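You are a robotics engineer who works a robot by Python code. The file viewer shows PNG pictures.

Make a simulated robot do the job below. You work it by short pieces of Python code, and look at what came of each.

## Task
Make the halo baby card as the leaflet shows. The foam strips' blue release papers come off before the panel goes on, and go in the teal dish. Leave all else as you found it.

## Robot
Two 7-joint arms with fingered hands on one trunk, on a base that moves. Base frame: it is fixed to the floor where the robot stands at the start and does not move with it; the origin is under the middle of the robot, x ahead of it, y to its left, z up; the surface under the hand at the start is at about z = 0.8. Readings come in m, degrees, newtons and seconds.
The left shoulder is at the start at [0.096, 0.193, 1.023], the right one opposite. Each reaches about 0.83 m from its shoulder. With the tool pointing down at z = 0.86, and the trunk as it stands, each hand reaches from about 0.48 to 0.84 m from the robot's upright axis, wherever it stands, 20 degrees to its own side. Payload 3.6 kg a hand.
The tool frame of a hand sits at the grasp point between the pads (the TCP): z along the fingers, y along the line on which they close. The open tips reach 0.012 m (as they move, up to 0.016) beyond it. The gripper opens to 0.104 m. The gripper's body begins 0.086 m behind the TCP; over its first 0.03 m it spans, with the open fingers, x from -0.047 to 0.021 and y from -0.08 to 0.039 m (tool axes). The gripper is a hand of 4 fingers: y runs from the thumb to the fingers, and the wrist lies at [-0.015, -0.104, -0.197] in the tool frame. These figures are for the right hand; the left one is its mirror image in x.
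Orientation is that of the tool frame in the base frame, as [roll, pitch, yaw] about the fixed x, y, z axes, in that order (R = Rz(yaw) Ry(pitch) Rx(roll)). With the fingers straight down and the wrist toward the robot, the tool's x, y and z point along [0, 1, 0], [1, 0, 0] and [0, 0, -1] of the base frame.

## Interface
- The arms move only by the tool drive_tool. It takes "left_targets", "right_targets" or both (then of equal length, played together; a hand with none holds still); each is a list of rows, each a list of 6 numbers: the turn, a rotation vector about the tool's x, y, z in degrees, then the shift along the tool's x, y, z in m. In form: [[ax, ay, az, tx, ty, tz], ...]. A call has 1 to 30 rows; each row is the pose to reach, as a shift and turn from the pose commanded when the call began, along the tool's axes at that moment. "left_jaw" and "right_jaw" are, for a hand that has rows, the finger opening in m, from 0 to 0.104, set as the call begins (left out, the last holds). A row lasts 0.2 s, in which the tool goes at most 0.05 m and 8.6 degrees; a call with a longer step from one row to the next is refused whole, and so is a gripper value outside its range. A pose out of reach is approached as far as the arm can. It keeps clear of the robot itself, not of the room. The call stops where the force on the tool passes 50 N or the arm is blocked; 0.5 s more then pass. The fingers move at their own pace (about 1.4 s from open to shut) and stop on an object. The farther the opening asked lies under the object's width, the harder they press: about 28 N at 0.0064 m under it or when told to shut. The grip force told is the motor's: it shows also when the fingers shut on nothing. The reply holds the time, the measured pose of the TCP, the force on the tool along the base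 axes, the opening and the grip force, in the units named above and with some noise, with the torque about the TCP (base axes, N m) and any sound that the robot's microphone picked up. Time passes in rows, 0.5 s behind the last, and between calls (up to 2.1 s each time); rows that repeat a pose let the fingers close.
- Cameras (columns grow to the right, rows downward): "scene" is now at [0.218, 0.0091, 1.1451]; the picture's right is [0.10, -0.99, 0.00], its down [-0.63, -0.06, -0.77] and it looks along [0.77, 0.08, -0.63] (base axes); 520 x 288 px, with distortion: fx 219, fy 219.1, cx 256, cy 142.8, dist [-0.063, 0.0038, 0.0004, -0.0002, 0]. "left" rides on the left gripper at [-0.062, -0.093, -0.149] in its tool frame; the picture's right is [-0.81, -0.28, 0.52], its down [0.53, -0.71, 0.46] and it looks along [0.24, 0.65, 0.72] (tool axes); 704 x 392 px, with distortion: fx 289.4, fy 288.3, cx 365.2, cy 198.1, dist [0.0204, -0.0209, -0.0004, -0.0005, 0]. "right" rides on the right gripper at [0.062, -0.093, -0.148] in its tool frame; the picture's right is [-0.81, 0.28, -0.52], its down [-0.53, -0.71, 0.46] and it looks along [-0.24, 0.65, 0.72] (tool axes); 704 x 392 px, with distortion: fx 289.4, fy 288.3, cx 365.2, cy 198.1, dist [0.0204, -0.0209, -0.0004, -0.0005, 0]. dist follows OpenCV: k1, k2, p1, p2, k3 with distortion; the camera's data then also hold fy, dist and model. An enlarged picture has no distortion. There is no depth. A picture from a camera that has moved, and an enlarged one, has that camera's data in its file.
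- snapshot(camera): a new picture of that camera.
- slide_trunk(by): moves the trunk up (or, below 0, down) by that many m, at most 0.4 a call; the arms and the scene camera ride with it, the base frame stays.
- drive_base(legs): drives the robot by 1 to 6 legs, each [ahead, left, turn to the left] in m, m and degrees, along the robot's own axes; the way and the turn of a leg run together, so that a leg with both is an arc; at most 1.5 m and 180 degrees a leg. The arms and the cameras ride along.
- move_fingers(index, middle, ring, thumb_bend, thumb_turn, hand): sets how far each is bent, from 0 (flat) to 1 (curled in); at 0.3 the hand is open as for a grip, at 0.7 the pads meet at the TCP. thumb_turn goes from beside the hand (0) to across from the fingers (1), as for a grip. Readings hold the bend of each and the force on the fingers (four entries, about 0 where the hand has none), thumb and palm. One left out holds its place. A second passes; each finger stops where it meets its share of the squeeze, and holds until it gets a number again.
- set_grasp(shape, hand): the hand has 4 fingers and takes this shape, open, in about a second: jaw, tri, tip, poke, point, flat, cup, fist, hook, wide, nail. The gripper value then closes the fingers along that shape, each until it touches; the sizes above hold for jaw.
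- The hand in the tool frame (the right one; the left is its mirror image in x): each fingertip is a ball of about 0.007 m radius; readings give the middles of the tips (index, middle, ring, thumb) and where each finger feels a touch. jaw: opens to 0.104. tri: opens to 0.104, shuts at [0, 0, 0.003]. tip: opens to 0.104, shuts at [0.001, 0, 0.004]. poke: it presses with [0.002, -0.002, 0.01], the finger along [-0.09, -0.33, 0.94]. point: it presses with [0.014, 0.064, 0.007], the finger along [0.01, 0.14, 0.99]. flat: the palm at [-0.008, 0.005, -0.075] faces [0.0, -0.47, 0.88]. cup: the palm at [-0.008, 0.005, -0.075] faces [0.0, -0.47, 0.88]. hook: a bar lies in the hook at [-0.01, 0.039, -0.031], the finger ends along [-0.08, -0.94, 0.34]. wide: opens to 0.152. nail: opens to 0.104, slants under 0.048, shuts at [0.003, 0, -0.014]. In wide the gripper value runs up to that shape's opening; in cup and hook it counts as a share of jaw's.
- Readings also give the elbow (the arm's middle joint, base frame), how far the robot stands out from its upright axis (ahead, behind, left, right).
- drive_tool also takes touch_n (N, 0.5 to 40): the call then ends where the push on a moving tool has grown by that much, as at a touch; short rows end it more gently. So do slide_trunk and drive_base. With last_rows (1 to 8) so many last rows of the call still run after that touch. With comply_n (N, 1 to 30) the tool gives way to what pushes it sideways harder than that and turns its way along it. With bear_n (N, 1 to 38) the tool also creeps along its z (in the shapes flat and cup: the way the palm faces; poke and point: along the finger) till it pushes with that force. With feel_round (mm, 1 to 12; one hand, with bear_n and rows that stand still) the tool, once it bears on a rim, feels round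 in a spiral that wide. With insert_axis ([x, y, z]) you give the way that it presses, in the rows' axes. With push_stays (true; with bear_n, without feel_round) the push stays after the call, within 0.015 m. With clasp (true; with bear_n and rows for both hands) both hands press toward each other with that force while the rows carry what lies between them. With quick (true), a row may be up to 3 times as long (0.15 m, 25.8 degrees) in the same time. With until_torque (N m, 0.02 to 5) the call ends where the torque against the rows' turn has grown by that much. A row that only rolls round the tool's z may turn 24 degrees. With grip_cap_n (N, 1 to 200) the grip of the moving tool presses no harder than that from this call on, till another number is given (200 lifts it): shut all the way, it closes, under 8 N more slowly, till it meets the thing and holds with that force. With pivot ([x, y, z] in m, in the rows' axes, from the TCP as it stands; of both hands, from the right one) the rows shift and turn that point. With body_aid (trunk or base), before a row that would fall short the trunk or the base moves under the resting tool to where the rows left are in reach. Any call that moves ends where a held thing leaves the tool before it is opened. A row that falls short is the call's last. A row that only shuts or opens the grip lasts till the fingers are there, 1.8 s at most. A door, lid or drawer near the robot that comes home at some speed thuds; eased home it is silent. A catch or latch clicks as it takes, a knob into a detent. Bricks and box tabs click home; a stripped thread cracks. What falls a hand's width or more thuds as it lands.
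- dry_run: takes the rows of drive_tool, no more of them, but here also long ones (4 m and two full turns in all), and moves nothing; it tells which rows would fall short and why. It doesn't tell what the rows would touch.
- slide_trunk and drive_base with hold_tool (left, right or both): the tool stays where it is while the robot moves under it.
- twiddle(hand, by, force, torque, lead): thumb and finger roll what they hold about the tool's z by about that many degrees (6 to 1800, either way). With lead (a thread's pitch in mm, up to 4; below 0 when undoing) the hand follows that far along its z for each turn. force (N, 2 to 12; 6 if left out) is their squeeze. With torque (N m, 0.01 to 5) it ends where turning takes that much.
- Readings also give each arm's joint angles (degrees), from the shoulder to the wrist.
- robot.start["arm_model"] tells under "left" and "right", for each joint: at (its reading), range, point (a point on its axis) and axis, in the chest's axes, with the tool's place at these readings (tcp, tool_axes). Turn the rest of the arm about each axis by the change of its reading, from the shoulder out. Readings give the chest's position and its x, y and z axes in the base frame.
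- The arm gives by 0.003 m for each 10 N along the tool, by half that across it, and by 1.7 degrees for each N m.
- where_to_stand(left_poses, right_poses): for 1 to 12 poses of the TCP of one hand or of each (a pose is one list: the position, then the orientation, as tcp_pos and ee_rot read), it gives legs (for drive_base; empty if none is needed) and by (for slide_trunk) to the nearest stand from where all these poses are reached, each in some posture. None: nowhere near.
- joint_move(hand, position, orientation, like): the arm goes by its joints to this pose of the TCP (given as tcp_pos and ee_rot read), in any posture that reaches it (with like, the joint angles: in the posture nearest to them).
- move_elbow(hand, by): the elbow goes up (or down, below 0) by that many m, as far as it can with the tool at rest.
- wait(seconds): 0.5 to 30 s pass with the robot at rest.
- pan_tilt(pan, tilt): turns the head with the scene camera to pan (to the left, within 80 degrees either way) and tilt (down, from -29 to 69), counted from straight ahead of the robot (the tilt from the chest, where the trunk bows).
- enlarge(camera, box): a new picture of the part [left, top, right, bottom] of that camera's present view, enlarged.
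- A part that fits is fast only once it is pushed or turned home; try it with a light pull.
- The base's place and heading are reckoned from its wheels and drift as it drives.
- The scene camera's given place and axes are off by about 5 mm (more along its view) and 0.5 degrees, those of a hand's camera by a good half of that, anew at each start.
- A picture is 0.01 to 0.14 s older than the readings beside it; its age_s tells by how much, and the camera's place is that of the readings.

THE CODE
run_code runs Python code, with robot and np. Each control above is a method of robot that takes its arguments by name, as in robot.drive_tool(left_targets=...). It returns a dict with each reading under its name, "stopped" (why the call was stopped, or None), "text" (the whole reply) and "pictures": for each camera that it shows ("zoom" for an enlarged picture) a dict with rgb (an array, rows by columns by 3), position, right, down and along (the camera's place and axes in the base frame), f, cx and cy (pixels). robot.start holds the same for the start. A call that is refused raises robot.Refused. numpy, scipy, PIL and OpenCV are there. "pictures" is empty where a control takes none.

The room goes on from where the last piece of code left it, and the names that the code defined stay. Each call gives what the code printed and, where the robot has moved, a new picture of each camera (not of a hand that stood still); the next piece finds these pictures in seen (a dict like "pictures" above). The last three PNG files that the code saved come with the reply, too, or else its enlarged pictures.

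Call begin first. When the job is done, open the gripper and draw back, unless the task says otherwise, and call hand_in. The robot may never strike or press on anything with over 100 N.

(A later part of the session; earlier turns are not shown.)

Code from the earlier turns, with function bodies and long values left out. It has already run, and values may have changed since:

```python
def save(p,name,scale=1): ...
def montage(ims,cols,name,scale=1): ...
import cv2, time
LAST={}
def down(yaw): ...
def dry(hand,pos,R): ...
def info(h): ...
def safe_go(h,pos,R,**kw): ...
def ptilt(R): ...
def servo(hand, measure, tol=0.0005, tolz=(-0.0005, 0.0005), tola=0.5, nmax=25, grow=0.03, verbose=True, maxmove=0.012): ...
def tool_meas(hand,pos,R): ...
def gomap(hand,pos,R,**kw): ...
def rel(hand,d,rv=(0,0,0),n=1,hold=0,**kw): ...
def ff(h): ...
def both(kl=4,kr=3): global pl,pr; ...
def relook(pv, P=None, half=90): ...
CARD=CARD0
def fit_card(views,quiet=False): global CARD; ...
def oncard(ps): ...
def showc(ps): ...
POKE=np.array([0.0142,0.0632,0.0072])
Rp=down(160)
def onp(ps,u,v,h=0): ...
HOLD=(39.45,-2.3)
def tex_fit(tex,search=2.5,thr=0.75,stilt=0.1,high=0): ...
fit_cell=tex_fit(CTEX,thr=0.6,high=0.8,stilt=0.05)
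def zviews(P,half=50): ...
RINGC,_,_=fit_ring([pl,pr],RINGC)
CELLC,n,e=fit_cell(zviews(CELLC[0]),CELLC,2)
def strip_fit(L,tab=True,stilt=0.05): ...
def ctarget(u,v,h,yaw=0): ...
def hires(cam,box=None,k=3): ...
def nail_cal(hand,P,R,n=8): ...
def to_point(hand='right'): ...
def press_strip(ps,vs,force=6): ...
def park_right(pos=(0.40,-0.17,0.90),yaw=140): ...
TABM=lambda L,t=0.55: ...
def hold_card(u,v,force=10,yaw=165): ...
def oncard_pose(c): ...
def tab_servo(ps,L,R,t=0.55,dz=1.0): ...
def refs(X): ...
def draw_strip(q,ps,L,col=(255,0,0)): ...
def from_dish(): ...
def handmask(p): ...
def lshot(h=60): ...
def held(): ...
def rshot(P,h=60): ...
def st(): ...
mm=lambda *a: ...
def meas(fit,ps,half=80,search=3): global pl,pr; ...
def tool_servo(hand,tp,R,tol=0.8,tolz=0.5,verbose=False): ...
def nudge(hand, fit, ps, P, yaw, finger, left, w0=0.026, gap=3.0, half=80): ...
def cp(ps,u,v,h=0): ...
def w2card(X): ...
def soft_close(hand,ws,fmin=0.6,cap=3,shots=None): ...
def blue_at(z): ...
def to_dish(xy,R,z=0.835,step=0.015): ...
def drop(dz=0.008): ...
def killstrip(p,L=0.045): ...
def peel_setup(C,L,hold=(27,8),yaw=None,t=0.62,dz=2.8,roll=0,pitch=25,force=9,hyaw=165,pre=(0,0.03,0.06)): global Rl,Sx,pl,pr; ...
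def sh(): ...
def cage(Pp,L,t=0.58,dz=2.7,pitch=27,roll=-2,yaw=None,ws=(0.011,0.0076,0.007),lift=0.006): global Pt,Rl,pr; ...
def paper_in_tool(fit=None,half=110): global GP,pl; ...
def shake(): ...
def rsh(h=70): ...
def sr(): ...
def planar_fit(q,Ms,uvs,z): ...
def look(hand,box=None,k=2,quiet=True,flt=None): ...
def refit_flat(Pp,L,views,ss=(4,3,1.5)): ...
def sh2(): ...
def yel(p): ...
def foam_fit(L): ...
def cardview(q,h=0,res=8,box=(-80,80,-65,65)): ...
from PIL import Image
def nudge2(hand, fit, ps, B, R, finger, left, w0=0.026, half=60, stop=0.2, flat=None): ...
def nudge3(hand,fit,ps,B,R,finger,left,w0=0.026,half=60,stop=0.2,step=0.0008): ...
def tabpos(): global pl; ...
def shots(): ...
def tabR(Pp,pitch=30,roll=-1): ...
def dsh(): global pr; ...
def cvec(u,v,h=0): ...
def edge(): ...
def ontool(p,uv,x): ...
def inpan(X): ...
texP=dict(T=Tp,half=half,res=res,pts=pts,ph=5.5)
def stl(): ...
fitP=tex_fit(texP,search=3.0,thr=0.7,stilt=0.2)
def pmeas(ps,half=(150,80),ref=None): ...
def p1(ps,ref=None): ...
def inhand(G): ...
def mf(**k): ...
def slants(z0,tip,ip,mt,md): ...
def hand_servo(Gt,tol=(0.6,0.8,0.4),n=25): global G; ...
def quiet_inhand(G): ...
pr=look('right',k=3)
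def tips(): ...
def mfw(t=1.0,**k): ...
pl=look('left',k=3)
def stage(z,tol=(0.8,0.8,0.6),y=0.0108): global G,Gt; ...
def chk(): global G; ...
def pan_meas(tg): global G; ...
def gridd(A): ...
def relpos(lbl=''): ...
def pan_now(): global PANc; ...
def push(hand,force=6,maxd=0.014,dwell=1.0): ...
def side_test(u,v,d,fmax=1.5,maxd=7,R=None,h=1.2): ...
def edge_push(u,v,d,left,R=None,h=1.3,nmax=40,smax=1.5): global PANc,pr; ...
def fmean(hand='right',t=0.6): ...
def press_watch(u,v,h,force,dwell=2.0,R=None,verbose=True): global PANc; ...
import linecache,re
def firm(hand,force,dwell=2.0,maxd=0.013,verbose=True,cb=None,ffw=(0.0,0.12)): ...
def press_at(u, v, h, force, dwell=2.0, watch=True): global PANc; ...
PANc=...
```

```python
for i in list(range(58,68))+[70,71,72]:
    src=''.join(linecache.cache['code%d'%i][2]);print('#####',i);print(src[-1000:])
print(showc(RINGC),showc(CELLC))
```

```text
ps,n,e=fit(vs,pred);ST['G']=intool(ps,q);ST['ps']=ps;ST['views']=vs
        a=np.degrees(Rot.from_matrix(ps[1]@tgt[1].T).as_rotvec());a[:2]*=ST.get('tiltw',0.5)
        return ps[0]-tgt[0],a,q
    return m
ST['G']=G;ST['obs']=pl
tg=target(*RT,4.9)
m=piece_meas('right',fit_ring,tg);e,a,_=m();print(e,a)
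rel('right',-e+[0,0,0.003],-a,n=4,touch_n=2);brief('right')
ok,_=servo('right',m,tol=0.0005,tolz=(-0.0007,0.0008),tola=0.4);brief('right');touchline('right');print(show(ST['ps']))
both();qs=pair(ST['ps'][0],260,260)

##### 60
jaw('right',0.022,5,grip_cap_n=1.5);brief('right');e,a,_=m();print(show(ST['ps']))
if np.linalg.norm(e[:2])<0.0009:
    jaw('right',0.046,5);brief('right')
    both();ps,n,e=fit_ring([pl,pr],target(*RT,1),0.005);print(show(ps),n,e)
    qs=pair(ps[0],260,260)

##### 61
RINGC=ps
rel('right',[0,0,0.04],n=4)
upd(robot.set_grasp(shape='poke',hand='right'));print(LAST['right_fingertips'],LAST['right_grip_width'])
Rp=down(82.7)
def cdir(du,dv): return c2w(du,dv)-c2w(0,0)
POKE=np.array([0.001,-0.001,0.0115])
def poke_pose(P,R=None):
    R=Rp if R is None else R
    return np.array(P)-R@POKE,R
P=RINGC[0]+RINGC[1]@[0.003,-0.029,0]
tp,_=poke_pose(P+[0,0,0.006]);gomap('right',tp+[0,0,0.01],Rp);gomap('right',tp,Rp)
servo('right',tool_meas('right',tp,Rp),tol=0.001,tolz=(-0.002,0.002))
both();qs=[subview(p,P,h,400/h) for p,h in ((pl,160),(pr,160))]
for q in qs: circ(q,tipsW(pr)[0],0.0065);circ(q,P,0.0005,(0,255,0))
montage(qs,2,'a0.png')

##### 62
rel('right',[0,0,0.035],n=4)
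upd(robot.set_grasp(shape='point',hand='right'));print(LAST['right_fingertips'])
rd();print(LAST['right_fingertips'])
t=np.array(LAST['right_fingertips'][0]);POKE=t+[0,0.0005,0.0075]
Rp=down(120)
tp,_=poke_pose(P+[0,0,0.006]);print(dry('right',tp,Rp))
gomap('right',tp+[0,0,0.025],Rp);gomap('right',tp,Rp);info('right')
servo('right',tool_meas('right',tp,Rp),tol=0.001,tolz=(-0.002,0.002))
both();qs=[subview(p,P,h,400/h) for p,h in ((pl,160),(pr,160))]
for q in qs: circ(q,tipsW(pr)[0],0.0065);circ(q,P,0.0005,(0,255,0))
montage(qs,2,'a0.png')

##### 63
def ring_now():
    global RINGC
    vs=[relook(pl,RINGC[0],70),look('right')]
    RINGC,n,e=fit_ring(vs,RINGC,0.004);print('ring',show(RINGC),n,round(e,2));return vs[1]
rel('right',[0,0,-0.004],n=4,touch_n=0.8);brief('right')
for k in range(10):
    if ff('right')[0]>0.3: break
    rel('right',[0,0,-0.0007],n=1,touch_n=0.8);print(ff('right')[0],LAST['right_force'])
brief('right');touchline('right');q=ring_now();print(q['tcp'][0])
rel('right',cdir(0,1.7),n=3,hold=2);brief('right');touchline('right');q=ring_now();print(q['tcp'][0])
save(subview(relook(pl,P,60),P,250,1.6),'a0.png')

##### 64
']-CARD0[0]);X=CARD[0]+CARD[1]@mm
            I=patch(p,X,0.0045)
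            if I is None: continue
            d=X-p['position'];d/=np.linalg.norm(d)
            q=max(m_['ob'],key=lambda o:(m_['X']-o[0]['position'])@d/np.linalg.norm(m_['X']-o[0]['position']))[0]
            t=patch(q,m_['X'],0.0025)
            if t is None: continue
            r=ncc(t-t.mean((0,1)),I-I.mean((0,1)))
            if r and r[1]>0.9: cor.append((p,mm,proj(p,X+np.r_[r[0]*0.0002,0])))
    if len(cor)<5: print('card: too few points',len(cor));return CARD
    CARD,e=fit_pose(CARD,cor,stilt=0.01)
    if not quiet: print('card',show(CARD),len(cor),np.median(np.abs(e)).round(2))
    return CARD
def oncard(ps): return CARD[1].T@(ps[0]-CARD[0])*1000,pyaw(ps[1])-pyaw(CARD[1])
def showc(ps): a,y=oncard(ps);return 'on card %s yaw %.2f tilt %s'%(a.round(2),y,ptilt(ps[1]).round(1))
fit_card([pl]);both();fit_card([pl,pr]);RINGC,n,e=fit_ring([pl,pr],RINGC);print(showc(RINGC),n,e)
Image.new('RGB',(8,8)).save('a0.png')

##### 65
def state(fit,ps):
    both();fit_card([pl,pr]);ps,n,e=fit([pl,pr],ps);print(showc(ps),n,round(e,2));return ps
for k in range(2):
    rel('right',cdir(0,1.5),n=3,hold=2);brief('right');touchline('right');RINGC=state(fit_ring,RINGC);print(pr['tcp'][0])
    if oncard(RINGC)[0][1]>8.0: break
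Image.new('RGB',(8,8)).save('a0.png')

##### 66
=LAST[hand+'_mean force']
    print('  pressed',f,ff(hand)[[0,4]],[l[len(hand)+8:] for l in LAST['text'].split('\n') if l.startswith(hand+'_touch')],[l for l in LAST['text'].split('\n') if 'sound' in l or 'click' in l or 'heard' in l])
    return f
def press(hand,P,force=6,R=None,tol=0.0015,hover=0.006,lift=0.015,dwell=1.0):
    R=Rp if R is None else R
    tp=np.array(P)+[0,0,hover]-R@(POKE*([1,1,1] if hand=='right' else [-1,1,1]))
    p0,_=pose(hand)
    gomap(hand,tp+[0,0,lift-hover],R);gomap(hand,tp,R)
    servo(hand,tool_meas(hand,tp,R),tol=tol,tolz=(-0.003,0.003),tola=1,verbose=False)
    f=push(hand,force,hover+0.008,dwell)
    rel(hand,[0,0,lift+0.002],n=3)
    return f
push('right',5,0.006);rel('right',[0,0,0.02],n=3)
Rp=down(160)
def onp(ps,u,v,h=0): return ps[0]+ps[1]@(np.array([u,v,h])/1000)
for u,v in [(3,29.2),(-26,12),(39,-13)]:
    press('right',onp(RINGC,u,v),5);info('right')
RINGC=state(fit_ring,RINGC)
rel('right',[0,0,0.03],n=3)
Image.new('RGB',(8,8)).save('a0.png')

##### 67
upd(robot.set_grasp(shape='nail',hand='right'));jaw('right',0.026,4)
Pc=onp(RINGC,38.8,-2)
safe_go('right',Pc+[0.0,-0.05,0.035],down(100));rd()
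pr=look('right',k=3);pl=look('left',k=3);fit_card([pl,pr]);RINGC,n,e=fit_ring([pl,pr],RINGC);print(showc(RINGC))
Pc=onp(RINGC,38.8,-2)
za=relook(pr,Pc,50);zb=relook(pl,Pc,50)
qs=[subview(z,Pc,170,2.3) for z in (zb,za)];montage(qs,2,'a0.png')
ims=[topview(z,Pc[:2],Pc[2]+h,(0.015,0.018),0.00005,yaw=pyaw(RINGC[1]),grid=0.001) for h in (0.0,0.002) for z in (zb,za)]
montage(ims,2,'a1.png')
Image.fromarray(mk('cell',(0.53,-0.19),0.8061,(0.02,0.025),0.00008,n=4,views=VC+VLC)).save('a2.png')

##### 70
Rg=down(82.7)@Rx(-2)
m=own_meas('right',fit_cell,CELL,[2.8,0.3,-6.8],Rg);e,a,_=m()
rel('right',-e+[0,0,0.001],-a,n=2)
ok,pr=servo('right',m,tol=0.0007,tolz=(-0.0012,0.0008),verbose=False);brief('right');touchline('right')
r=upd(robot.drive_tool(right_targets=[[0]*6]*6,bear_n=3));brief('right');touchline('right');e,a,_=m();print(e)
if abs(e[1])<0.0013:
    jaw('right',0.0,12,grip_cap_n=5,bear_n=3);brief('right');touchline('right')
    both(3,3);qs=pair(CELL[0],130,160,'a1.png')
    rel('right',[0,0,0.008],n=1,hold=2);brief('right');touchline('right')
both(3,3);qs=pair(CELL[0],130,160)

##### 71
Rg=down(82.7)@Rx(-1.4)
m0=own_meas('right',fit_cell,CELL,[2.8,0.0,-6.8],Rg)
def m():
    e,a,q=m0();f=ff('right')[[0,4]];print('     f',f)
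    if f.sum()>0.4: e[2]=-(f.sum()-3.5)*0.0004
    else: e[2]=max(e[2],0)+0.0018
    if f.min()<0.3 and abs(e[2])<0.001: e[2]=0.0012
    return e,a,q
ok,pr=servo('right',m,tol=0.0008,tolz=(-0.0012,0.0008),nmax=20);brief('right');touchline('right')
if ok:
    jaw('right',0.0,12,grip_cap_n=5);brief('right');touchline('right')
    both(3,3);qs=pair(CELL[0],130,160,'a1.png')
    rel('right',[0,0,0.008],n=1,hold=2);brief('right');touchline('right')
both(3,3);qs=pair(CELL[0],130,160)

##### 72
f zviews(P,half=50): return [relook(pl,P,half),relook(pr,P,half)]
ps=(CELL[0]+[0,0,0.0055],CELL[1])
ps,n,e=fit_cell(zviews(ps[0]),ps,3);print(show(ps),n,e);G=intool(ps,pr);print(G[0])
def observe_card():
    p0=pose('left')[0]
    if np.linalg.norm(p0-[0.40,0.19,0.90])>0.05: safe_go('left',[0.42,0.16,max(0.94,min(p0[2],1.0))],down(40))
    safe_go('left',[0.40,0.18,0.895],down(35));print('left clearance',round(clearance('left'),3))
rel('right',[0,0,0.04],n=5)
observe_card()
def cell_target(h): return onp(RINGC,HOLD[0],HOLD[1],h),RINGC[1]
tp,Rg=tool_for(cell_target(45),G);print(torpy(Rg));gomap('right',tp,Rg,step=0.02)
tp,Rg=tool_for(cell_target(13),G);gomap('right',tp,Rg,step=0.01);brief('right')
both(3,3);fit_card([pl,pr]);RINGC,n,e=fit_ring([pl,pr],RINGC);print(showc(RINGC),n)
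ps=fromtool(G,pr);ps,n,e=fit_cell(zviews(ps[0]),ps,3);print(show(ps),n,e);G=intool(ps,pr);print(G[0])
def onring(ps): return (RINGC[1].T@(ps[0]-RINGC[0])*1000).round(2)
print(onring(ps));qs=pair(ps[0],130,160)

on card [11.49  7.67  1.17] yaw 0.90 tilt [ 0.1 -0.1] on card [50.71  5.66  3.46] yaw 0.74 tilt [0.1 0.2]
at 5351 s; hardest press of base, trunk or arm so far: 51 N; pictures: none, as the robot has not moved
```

```python
def touch_down(u,v,h,f=1.5,R=None):
    R=Rp if R is None else R
    tp=onp(CARD,u,v,h)+[0,0,0.004]-R@POKE
    gomap('right',tp+[0,0,0.02],R);gomap('right',tp,R)
    rel('right',[0,0,-0.010],n=10,touch_n=f)
    for k in range(6):
        fz=fmean('right',0.5)[2]
        if fz>0.7*f: break
        rel('right',[0,0,-0.0007],n=1)
    return fz
def pan_track(pred,search=5.0):
    global PANc
    vs=[relook(pl,pred[0],150)];p2,n,e=tex_fit(texP,search=search,thr=0.7,stilt=0.05)(vs,pred);p2,n,e=fitP(vs,p2,1.5)
    if n<6: raise RuntimeError('panel lost')
    PANc=p2;o=oncard(p2);return np.r_[o[0][:2],o[1]]
print(touch_down(8,0,4.8,1.5));pl=look('left',k=3);fit_card([pl],quiet=True);print(pan_track(PANc))
for k in range(3):
    d=CARD[1]@np.array([-0.003,0,0]);fz=ff('right')[0];rel('right',d+[0,0,np.clip((fz-1.8)*0.0005,-0.0007,0.001)],n=2,hold=1)
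    print(k,pan_track(PANc).round(2),ff('right')[0],LAST['right_force'])
```

```text
right t=5354.0 pos=[0.3711, -0.0491, 0.8438] rot=[-179.9, -0.1, 160.0] F=[0.4, -0.1, 0.0] w=0.096 gf=0.2 ff=[0.0, 0.1, 0.0, 0.1, 0.0, 0.1]
   err [ 0.0004  0.0005 -0.003 ]
1.63
[0.8402 0.1458 0.137 ]
0 [0.54 0.27 0.12] 1.9 [-0.2, -0.6, 2.3]
1 [0.61 0.2  0.07] 2.2 [-1.2, -0.6, 2.2]
2 [0.59 0.14 0.09] 1.2 [-0.2, 0.1, 0.9]
at 5373 s; hardest press of base, trunk or arm so far: 51 N; pictures: scene, right, 15411_zoom.png, 15413_zoom.png, 15415_zoom.png
```

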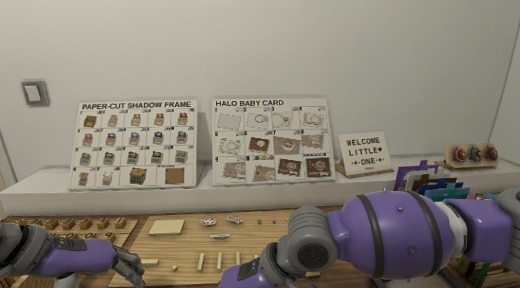

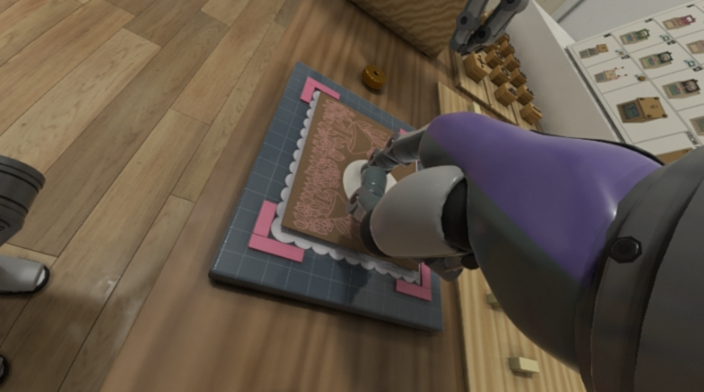

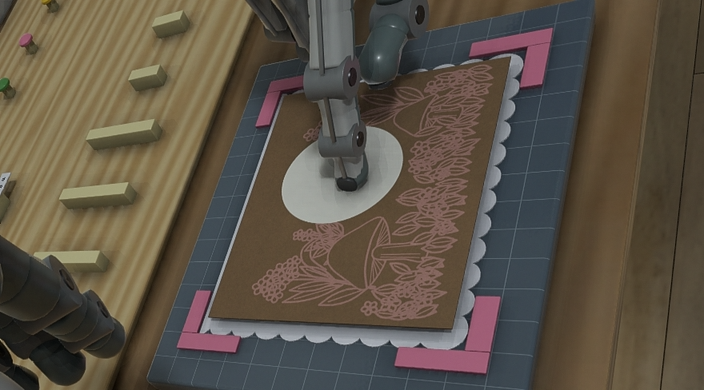

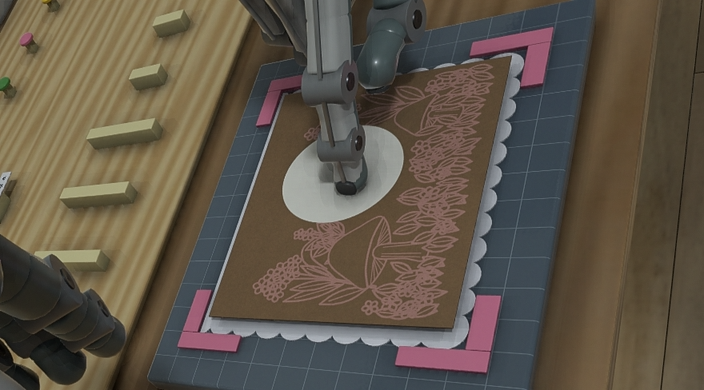

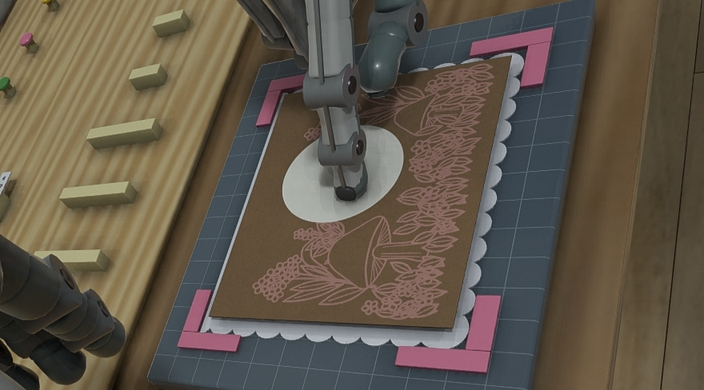

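```python
rel('right',[0,0,0.004],n=2);rel('right',[0,0,0.02],n=3)
edge_push(73.5,-15,(-1,0),lambda o:o[0]+29.0,h=2.0,smax=2.5)
safe_go('right',[0.39,-0.12,0.865],down(150))
both(4,4);fit_card([pl,pr]);P=onp(CARD,48,5,2)
save(relook(pr,P,70),'a0.png',1.5);save(relook(pl,P,60),'a1.png',1.5)
```

```text
right t=5379.0 pos=[0.3473, -0.1088, 0.8516] rot=[180.0, 0.3, 159.9] F=[0.4, 0.0, 0.5] w=0.0002 gf=0.1 ff=[0.1, 0.0, 0.0, 0.0, 0.0, 0.0]
   err [0.0004 0.0033 0.001 ]
servo ok after 1 [-0.04  0.36 -0.49] [ 0.08  0.25 -0.08]
start card [-0.68 -0.57 -0.07] panel on card [ 0.03 -0.2   4.69] -0.1 64 0.0
0 [ 73.2 -14.3   1.8] [-0.11 -0.36 -0.08] 28.89 0.0
1 [ 71.  -14.3   2.6] [-0.08 -0.41 -0.09] 28.92 0.0
2 [ 69.2 -13.7   2. ] [-0.16 -0.03 -0.05] 28.84 0.0
3 [ 65.5 -15.2   2.4] [-3.48 -0.34 -1.33] 25.52 0.0
4 [ 62.4 -15.8   1.7] [-6.21 -0.24 -2.05] 22.79 0.1
5 [ 60.5 -15.7   2.8] [-8.   -0.03 -2.41] 21.0 0.0
6 [ 58.9 -15.6   1.4] [-9.5   0.09 -2.79] 19.5 0.3
7 [ 55.9 -15.4   1.1] [-12.19   0.46  -3.23] 16.81 0.2
8 [ 54.2 -15.4   1.6] [-14.05   0.69  -3.49] 14.95 0.3
9 [ 51.1 -15.2   1.5] [-16.72   1.    -3.89] 12.28 0.3
10 [ 48.5 -15.    2.7] [-19.51   1.38  -4.52] 9.49 0.0
11 [ 45.5 -14.7   2.7] [-22.38   1.82  -5.2 ] 6.62 0.0
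12 [ 44.3 -15.6   2.5] [-23.09   1.85  -5.51] 5.91 0.0
13 [ 41.4 -14.5   1.6] [-26.18   2.37  -5.88] 2.82 0.5
14 [ 39.9 -14.8   2.7] [-27.26   2.51  -6.13] 1.74 0.1
15 [ 39.7 -15.7   1.5] [-27.46   2.52  -6.2 ] 1.54 0.1
16 [ 39.7 -15.7   1.5] [-27.5    2.54  -6.2 ] 1.5 0.2
17 [ 38.8 -15.7   1.7] [-28.49   2.68  -6.4 ] 0.51 0.2
18 [ 38.  -14.6   2.7] [-29.28   2.78  -6.44] -0.28 0.1
after card [-0.5  -0.04 -0.  ] panel on card [-29.16   3.07   4.62] -6.16 63 0.0
card pos [0.38   0.0225 0.8111] card [-0.46 -0.04] z-card -0.08 yaw-card 0.13 tilt [0. 0.] 31 0.24
at 5597 s; hardest press of base, trunk or arm so far: 51 N; pictures: scene, right, a0.png, a1.png
```

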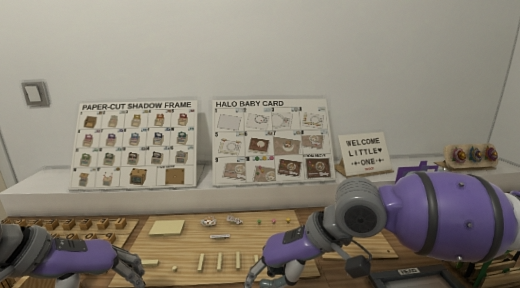

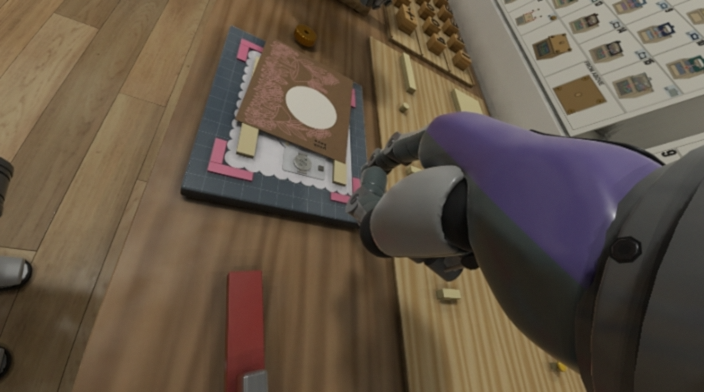

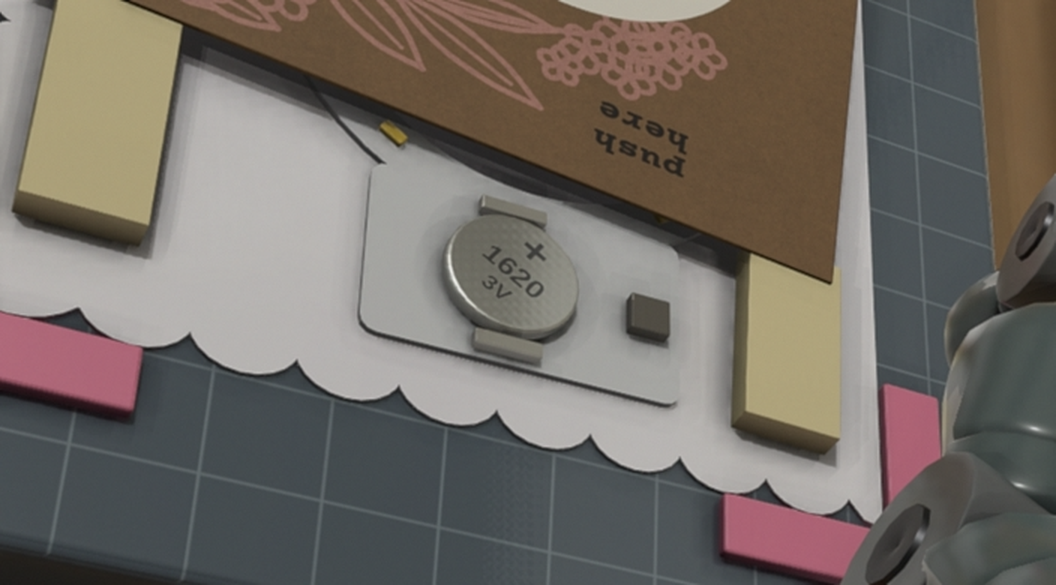

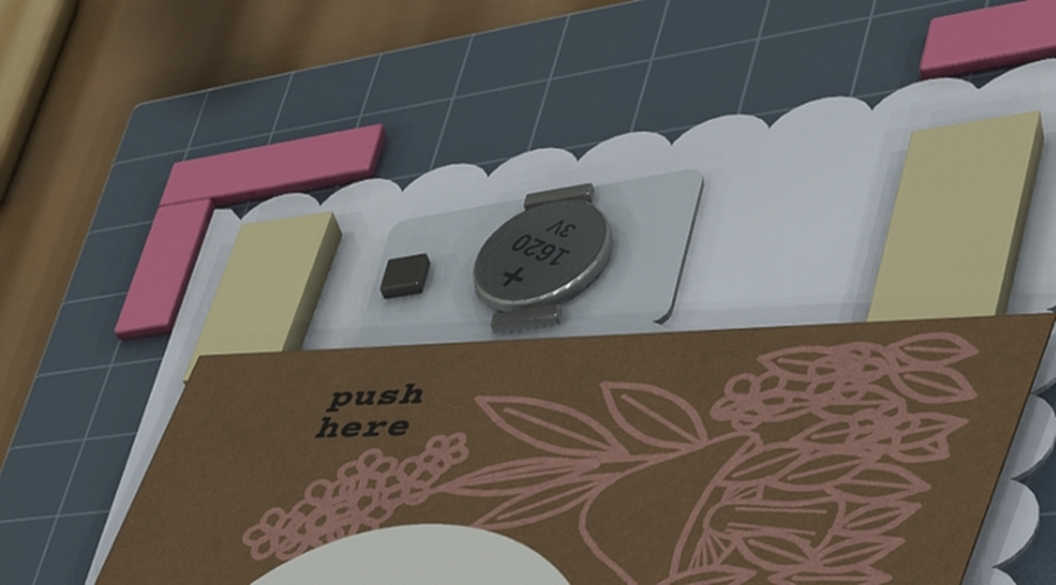

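```python
CELLC=ctarget(50.0,5.3,2.9,0.7)
for s_ in (3,1.5): CELLC,n,e=fit_cell(zviews(CELLC[0]),CELLC,s_)
print(showc(CELLC),n,e);c0=oncard(CELLC)[0]
R9=down(92);u,v,h=c0[0],c0[1]-8-9,2.0
tp=onp(CARD,u,v,h)-R9@POKE
print(dry('right',tp+[0,0,0.03],R9).split('\n')[0]);safe_go('right',tp+[0,0,0.03],R9);gomap('right',tp+[0,0,0.009],R9);tool_servo('right',tp,R9,tol=0.8,tolz=0.35)
both(3,3);fit_card([pl,pr]);ims=[]
def cell_now():
    fit_card([relook(pl,CARD[0],140)],quiet=True);z=relook(pl,CELLC[0],45);ims.append(z)
    p_,n,e=fit_cell([z],CELLC,3);o=np.array(z['position']);X=o+(p_[0]-o)*(CELLC[0][2]-o[2])/(p_[0][2]-o[2]);return (CARD[1].T@(X-CARD[0])*1000)[:2],n
b0,n=cell_now();print(b0,n)
for i in range(14):
    c=look('right')['tcp'];t_=(CARD[1].T@(c[0]+c[1]@POKE-CARD[0])*1000);b,n=cell_now();print(i,t_.round(1),(b-b0).round(2),n,ff('right')[0],LAST['right_force'],LAST.get('right_touch',[None])[0])
    if ff('right')[0]>1.8 or t_[1]>c0[1]-8-3.2 or abs(b-b0)[1]>0.6: break
    rel('right',CARD[1]@np.array([(u-t_[0])*0.4,0.6,np.clip((h-t_[2])*0.5,-0.3,0.6)])*0.001,n=1,hold=1)
montage([ims[0],ims[-1]],2,'a0.png')
rel('right',CARD[1]@np.array([0,-0.003,0.001]),n=2);rel('right',[0,0,0.03],n=4)
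```

```text
on card [49.78  5.11  2.97] yaw 0.68 tilt [0. 0.] 10 0.20728539225370923
every row is in reach
right t=5604.9 pos=[0.2968, -0.0435, 0.828] rot=[-179.8, 0.2, 91.9] F=[0.0, -0.5, 0.8] w=0.096 gf=0.0 ff=[0.0, 0.0, 0.0, 0.0, 0.1, 0.0]
   err [-0.0025 -0.0017 -0.0013]
servo ok after 4 [-0.25 -0.27 -0.23] [ 0.15  0.21 -0.08]
card pos [0.3803 0.0225 0.8112] card [-0.47  0.3 ] z-card 0.00 yaw-card 0.10 tilt [-0.   0.2] 20 0.11
[49.7039  5.0261] 5
0 [ 49.8 -12.5   1.6] [0.07 0.03] 5 0.8 [-0.1, 0.4, 0.8] [0.0126, 0.0635, 0.0064]
1 [ 49.9 -12.5   1.5] [0.04 0.05] 5 0.2 [0.1, 0.3, -0.2] None
2 [ 49.9 -11.4   2.4] [0.1  0.03] 5 0.0 [0.0, 0.5, -1.3] None
3 [ 50.  -11.6   1.9] [0.02 0.06] 5 0.4 [-0.6, 0.3, 0.5] [0.014, 0.0632, 0.0064]
4 [ 50.2 -10.3   1.8] [ 0.09 -0.01] 5 0.1 [0.6, 0.0, 0.9] None
5 [50.2 -9.3  1.8] [ 0.07 -0.03] 5 0.2 [-0.6, 0.0, 0.4] None
6 [50.2 -9.3  1.8] [0.05 0.02] 5 0.3 [0.5, 0.6, 0.9] None
7 [50.2 -9.3  2.8] [0.11 0.01] 5 0.1 [0.6, -0.7, 0.0] None
8 [49.3 -8.2  2.7] [0.1  0.07] 5 0.2 [-0.9, -0.7, 0.5] None
9 [49.4 -7.8  2. ] [0.07 0.02] 5 1.1 [-1.6, -0.4, 0.2] [0.011, 0.0666, 0.0059]
piece not found
10 [49.6 -8.5  1.9] [ 0.27 -0.25] 0 3.9 [-3.3, -1.0, 1.1] [0.0111, 0.0665, 0.0051]
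at 5724 s; hardest press of base, trunk or arm so far: 51 N; pictures: scene, right, a0.png
```

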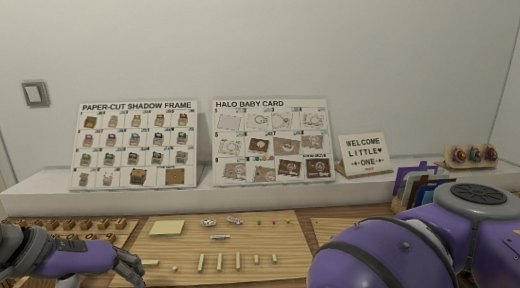

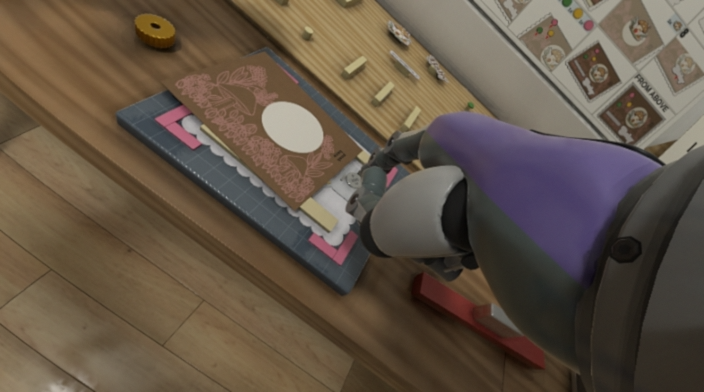

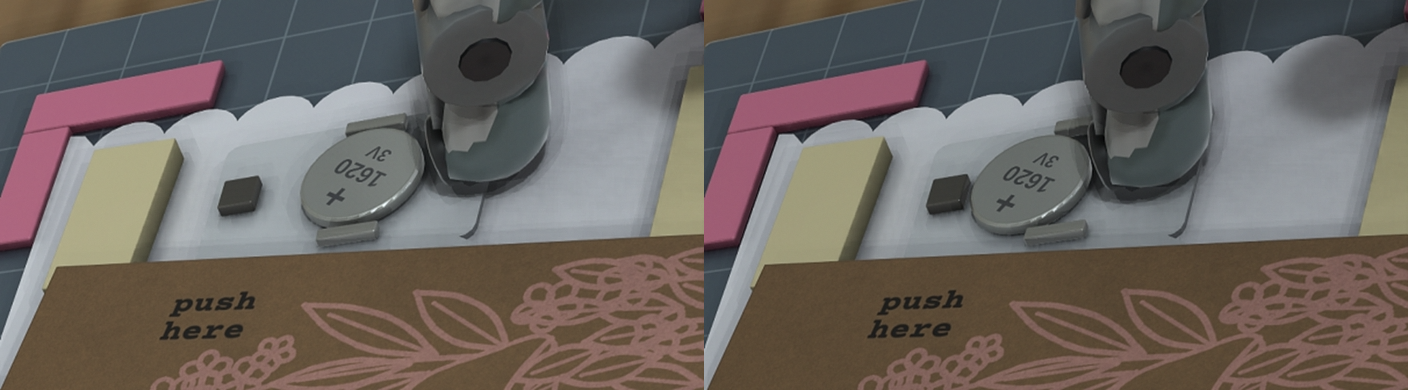

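```python
safe_go('right',[0.39,-0.12,0.865],down(150))
both(4,4);fit_card([pl,pr]);CELL_OLD=np.array([49.78,5.11])
CELLC=ctarget(49.8,11,2.9,0.7)
for s_ in (3,1.5): CELLC,n,e=fit_cell(zviews(CELLC[0]),CELLC,s_)
print(showc(CELLC),n,e)
z=relook(pr,CELLC[0],55);save(z,'a1.png',1.3)
im=cardview(z,2.2,res=20,box=(30,70,-15,35)).astype('uint8').copy()
for u in range(30,71,5): cv2.line(im,((u-30)*20,0),((u-30)*20,1000),(255,0,0),1)
for v in range(-15,36,5): cv2.line(im,(0,(35-v)*20),(800,(35-v)*20),(255,0,0),1)
Image.fromarray(im).save('a0.png');print(HOLD)
RINGC=ctarget(10.5,7.1,0.9,0.9)
p2,n,e=fitP([relook(pl,PANc[0],150),relook(pr,PANc[0],150)],PANc);print(oncard(p2))
```

```text
card pos [0.3799 0.0224 0.8111] card [-0.32 -0.15] z-card -0.05 yaw-card -0.11 tilt [-0.   0.1] 30 0.23
on card [49.55 10.55  2.78] yaw 3.42 tilt [0.  0.1] 10 0.20331051779308495
(39.45, -2.3)
(array([-29.178 ,   3.0295,   4.771 ]), np.float64(-6.159047852636948))
at 5759 s; hardest press of base, trunk or arm so far: 51 N; pictures: scene, right, a1.png, a0.png
```

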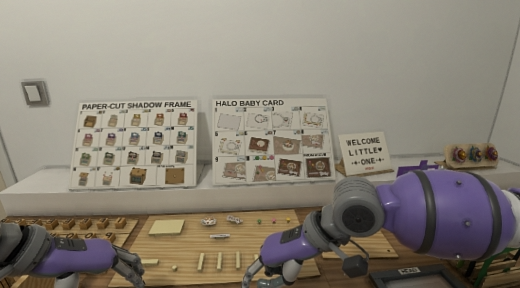

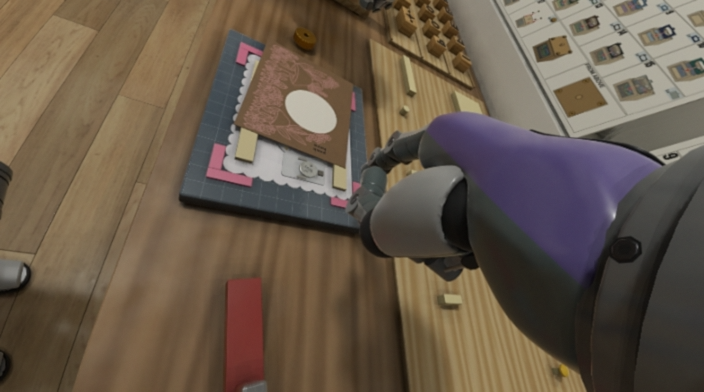

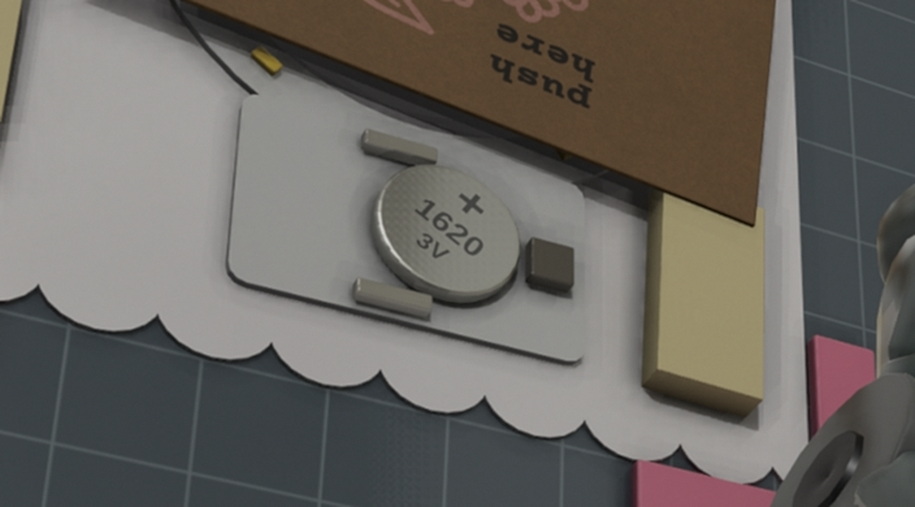

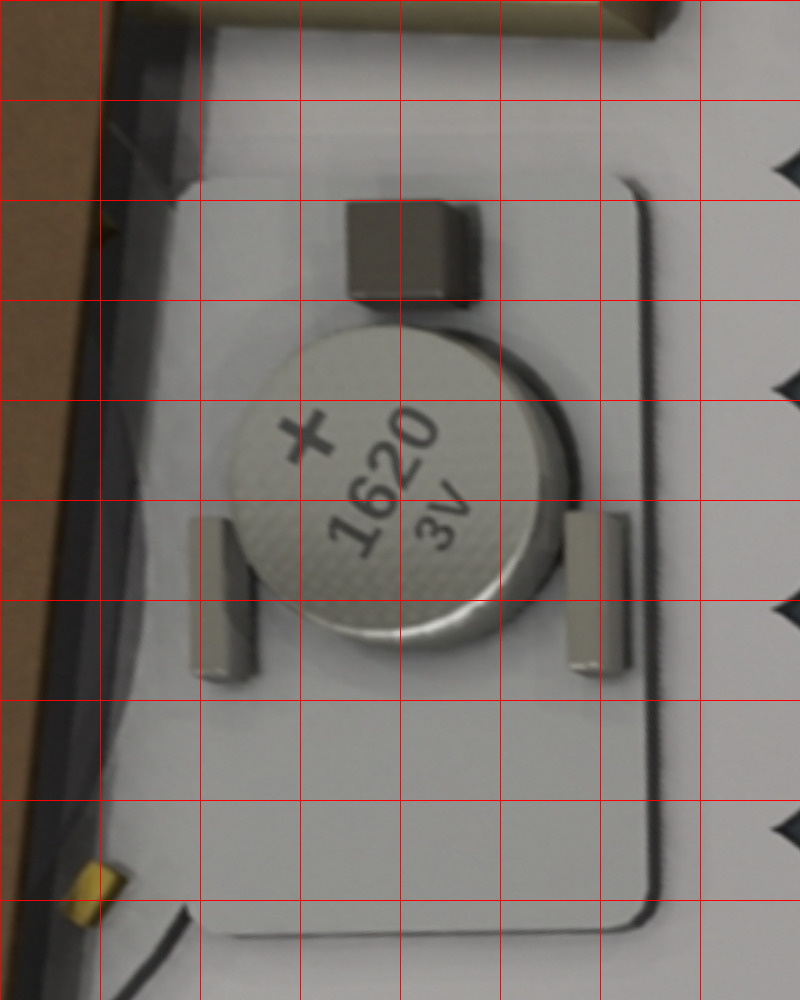

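```python
u,v,h=56.6,24.5,2.1
tp=onp(CARD,u,v,h)-R9@POKE
safe_go('right',tp+[0,0,0.03],R9);gomap('right',tp+[0,0,0.009],R9);tool_servo('right',tp,R9,tol=0.7,tolz=0.35)
both(3,3);fit_card([pl,pr]);ims=[]
def cell_now():
    global CELLC
    fit_card([relook(pl,CARD[0],140)],quiet=True);z=relook(pl,CELLC[0],45);ims.append(z)
    p_,n,e=fit_cell([z],CELLC,3);o=np.array(z['position']);X=o+(p_[0]-o)*(CELLC[0][2]-o[2])/(p_[0][2]-o[2])
    if n>0: CELLC=(X,CELLC[1])
    return (CARD[1].T@(X-CARD[0])*1000)[:2],n
for i in range(24):
    c=look('right')['tcp'];t_=(CARD[1].T@(c[0]+c[1]@POKE-CARD[0])*1000);b,n=cell_now();print(i,t_.round(1),b.round(2),n,ff('right')[0],LAST['right_force'],LAST.get('right_touch',[None])[0])
    if ff('right')[0]>1.5 or t_[1]<14.3 or b[1]<5.6 or n==0: break
    rel('right',CARD[1]@np.array([(u-t_[0])*0.5,-0.7 if b[1]>7 else -0.45,np.clip((h-t_[2])*0.5,-0.3,0.6)])*0.001,n=1,hold=1)
montage([ims[0],ims[-1]],2,'a0.png')
rel('right',CARD[1]@np.array([0.001,0.002,0.002]),n=2);rel('right',[0,0,0.03],n=4)
```

```text
right t=5764.1 pos=[0.332, -0.0549, 0.8488] rot=[179.7, -0.3, 92.2] F=[0.2, 0.6, 0.2] w=0.0959 gf=0.1 ff=[0.0, 0.1, 0.1, 0.0, 0.0, 0.0]
   err [-0.0022 -0.0016 -0.0017]
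servo ok after 4 [-0.24 -0.01  0.26] [ 0.06 -0.25 -0.14]
card pos [0.3799 0.0224 0.8111] card [-0.37 -0.13] z-card -0.13 yaw-card -0.12 tilt [0.  0.1] 20 0.12
0 [56.5 24.6  2.7] [49.4  10.38] 5 0.0 [-0.4, 0.3, -0.2] None
1 [55.6 23.8  2.1] [49.5  10.51] 5 0.6 [0.6, 0.2, 0.6] [0.0155, 0.0629, 0.0052]
2 [56.  23.1  2. ] [49.52 10.44] 5 0.8 [-0.6, -0.5, 1.3] [0.0171, 0.0628, 0.005]
3 [56.  22.9  2. ] [49.39 10.36] 5 0.6 [0.3, -0.4, 0.8] [0.0178, 0.064, 0.0052]
4 [57.1 22.7  1.8] [49.5  10.25] 5 0.1 [0.7, 0.9, 0.5] None
5 [57.  21.7  1.9] [49.41 10.19] 5 0.1 [-0.8, -0.7, -0.5] None
6 [56.7 20.8  3. ] [49.19  9.88] 5 0.5 [1.5, 0.1, 0.2] [0.0185, 0.0672, 0.0053]
7 [56.7 20.1  2.8] [49.26  9.15] 5 0.6 [0.0, 0.5, 0.4] [0.0187, 0.0689, 0.0054]
8 [57.2 19.8  2.4] [49.17  8.4 ] 5 1.1 [1.0, -0.9, 0.2] [0.0171, 0.0676, 0.005]
9 [57.2 18.8  1.9] [49.18  7.49] 5 1.3 [0.0, -0.2, 1.0] [0.0164, 0.0663, 0.006]
10 [57.2 17.9  1.7] [49.16  6.87] 5 1.9 [1.2, -0.9, 1.0] [0.0166, 0.0667, 0.0044]
at 5885 s; hardest press of base, trunk or arm so far: 51 N; pictures: scene, right, a0.png
```

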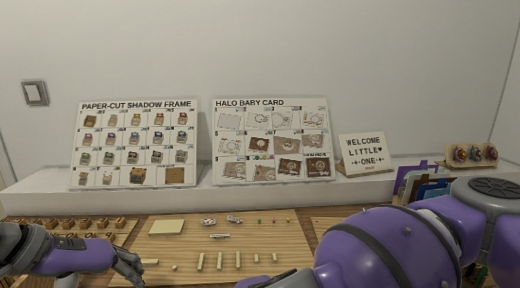

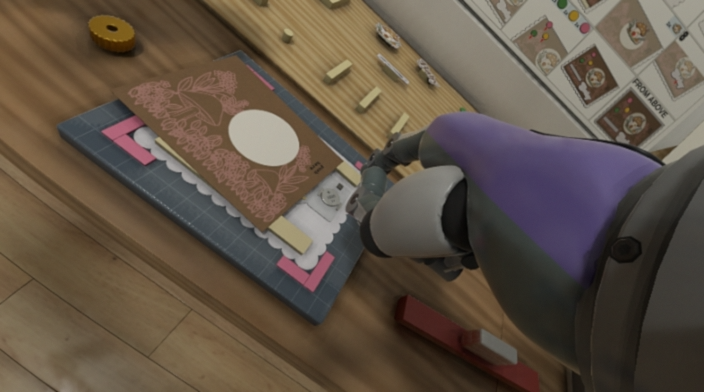

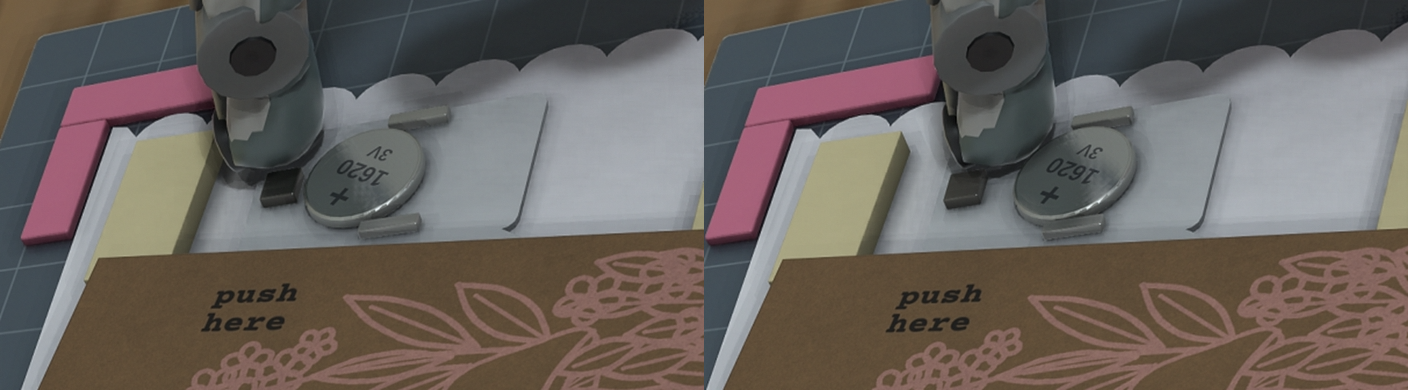

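```python
R6=down(62);u,v,h=55.6,20.0,2.2
tp=onp(CARD,u,v,h)-R6@POKE
safe_go('right',tp+[0,0,0.03],R6);gomap('right',tp+[0,0,0.009],R6);info('right');tool_servo('right',tp,R6,tol=0.7,tolz=0.35)
both(3,3);fit_card([pl,pr]);ims=[]
for i in range(24):
    c=look('right')['tcp'];t_=(CARD[1].T@(c[0]+c[1]@POKE-CARD[0])*1000);b,n=cell_now();print(i,t_.round(1),b.round(2),n,ff('right')[0],LAST['right_force'],LAST.get('right_touch',[None])[0])
    if ff('right')[0]>1.5 or t_[1]<14.0 or b[1]<5.55 or n==0: break
    rel('right',CARD[1]@np.array([(u-t_[0])*0.5,-0.5,np.clip((h-t_[2])*0.5,-0.3,0.6)])*0.001,n=1,hold=1)
montage([ims[0],ims[-1]],2,'a0.png')
rel('right',CARD[1]@np.array([0.001,0.002,0.002]),n=2);rel('right',[0,0,0.03],n=4)
```

```text
right [129.6, 16.3, -106.4, 127.3, 62.0, -103.1, 139.5] elbow [0.3036, -0.2523, 1.1053] chest [-0.0202, 0.0001, 1.0928]
servo ok after 5 [-0.29 -0.73 -0.16] [-0.01 -0.14 -0.09]
card pos [0.3803 0.0226 0.8112] card [-0.59  0.29] z-card -0.01 yaw-card 0.14 tilt [0.1 0.1] 13 0.17
0 [55.3 18.7  1.9] [49.27  3.39] 5 0.5 [0.0, 0.0, 0.6] [0.0173, 0.0632, 0.005]
at 5950 s; hardest press of base, trunk or arm so far: 51 N; pictures: scene, right, a0.png
```

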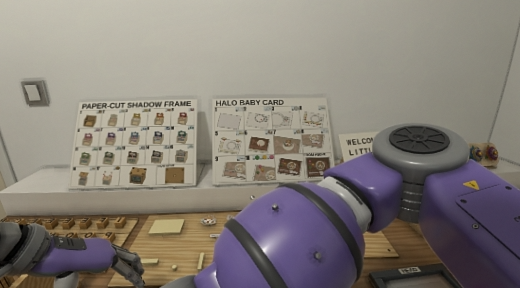

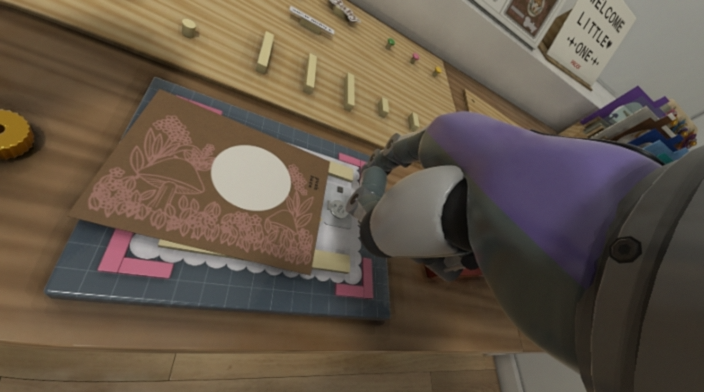

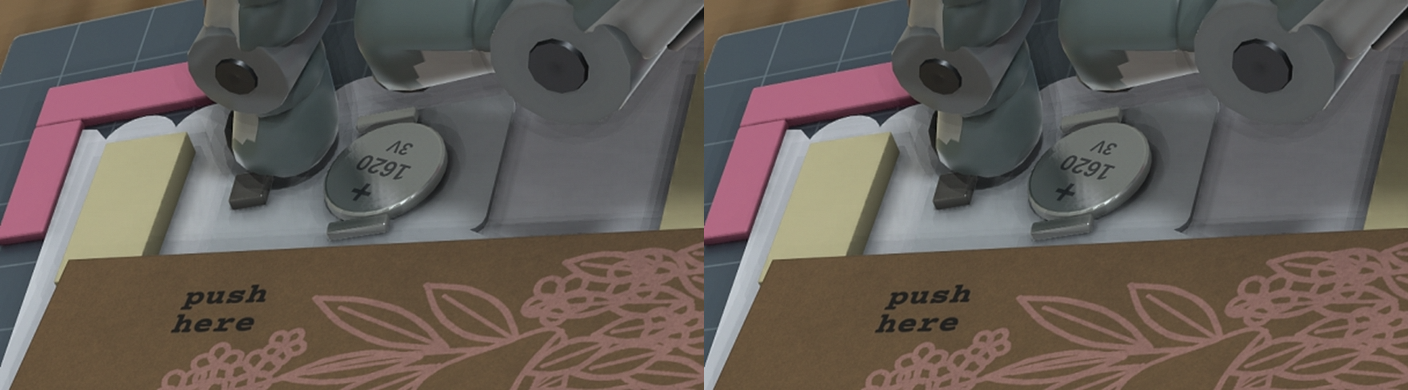

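```python
u,v,h=48.5,-14.5,2.2
tp=onp(CARD,u,v,h)-R9@POKE
safe_go('right',tp+[0,0,0.03],R9);gomap('right',tp+[0,0,0.009],R9);tool_servo('right',tp,R9,tol=0.9,tolz=0.4)
both(3,3);fit_card([pl,pr]);ims=[]
for i in range(26):
    c=look('right')['tcp'];t_=(CARD[1].T@(c[0]+c[1]@POKE-CARD[0])*1000);b,n=cell_now();print(i,t_.round(1),b.round(2),n,ff('right')[0],LAST['right_force'],LAST.get('right_touch',[None])[0])
    if ff('right')[0]>0.9 or t_[1]>-7.0 or b[1]>4.8 or n==0: break
    rel('right',CARD[1]@np.array([(u-t_[0])*0.5,0.7 if t_[1]<-12 else 0.4,np.clip((h-t_[2])*0.5,-0.3,0.6)])*0.001,n=1,hold=1)
montage([ims[0],ims[-1]],2,'a0.png')
rel('right',CARD[1]@np.array([0,-0.003,0.001]),n=2);rel('right',[0,0,0.03],n=4)
both(3,3);fit_card([pl,pr]);CELLC,n,e=fit_cell(zviews(CELLC[0]),CELLC,2);print(showc(CELLC),n)
```

```text
servo ok after 2 [ 0.52  0.37 -0.07] [0.07 0.17 0.03]
card pos [0.3804 0.0226 0.8112] card [-0.55  0.32] z-card -0.01 yaw-card 0.07 tilt [0.  0.1] 20 0.13
0 [ 48.9 -14.2   2.1] [49.41  3.32] 5 0.2 [0.3, 0.3, 0.1] None
1 [ 49.  -14.2   2. ] [49.4   3.29] 5 0.0 [-0.6, -0.4, 0.2] None
2 [ 49.  -13.2   2. ] [49.41  3.31] 5 0.1 [0.2, 1.2, 0.8] None
3 [ 49.2 -12.2   2. ] [49.45  3.33] 5 0.0 [0.7, -0.1, -0.5] None
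4 [ 48.1 -12.    1.8] [49.47  3.33] 5 0.1 [0.4, -0.1, -0.4] None
5 [ 48.3 -11.2   3.1] [49.46  3.28] 5 0.0 [0.3, -0.4, -0.1] None
6 [ 48.4 -11.2   2. ] [49.36  3.26] 5 0.0 [-0.8, -0.8, -0.2] None
7 [ 49.4 -10.2   3. ] [49.45  3.28] 5 0.0 [0.5, -0.7, -0.7] None
8 [ 48.4 -10.2   2.1] [49.38  3.55] 5 0.1 [0.8, 0.8, 0.3] None
9 [ 48.4 -10.2   2.1] [49.34  3.55] 5 0.0 [0.7, 0.2, 0.1] None
10 [48.5 -9.1  2. ] [49.42  4.51] 5 0.0 [-0.8, 0.2, 0.1] None
11 [48.5 -9.1  2.1] [49.33  4.48] 5 0.1 [-0.7, -0.3, -1.2] None
12 [48.2 -8.6  2. ] [49.39  5.78] 5 0.0 [0.0, -0.8, 0.1] None
card pos [0.3804 0.0226 0.8111] card [-0.55  0.32] z-card -0.06 yaw-card 0.08 tilt [-0.   0.2] 23 0.12
on card [49.47  5.96  2.6 ] yaw 6.72 tilt [ 0.2 -0.1] 10
at 6087 s; hardest press of base, trunk or arm so far: 51 N; pictures: scene, right, a0.png
```

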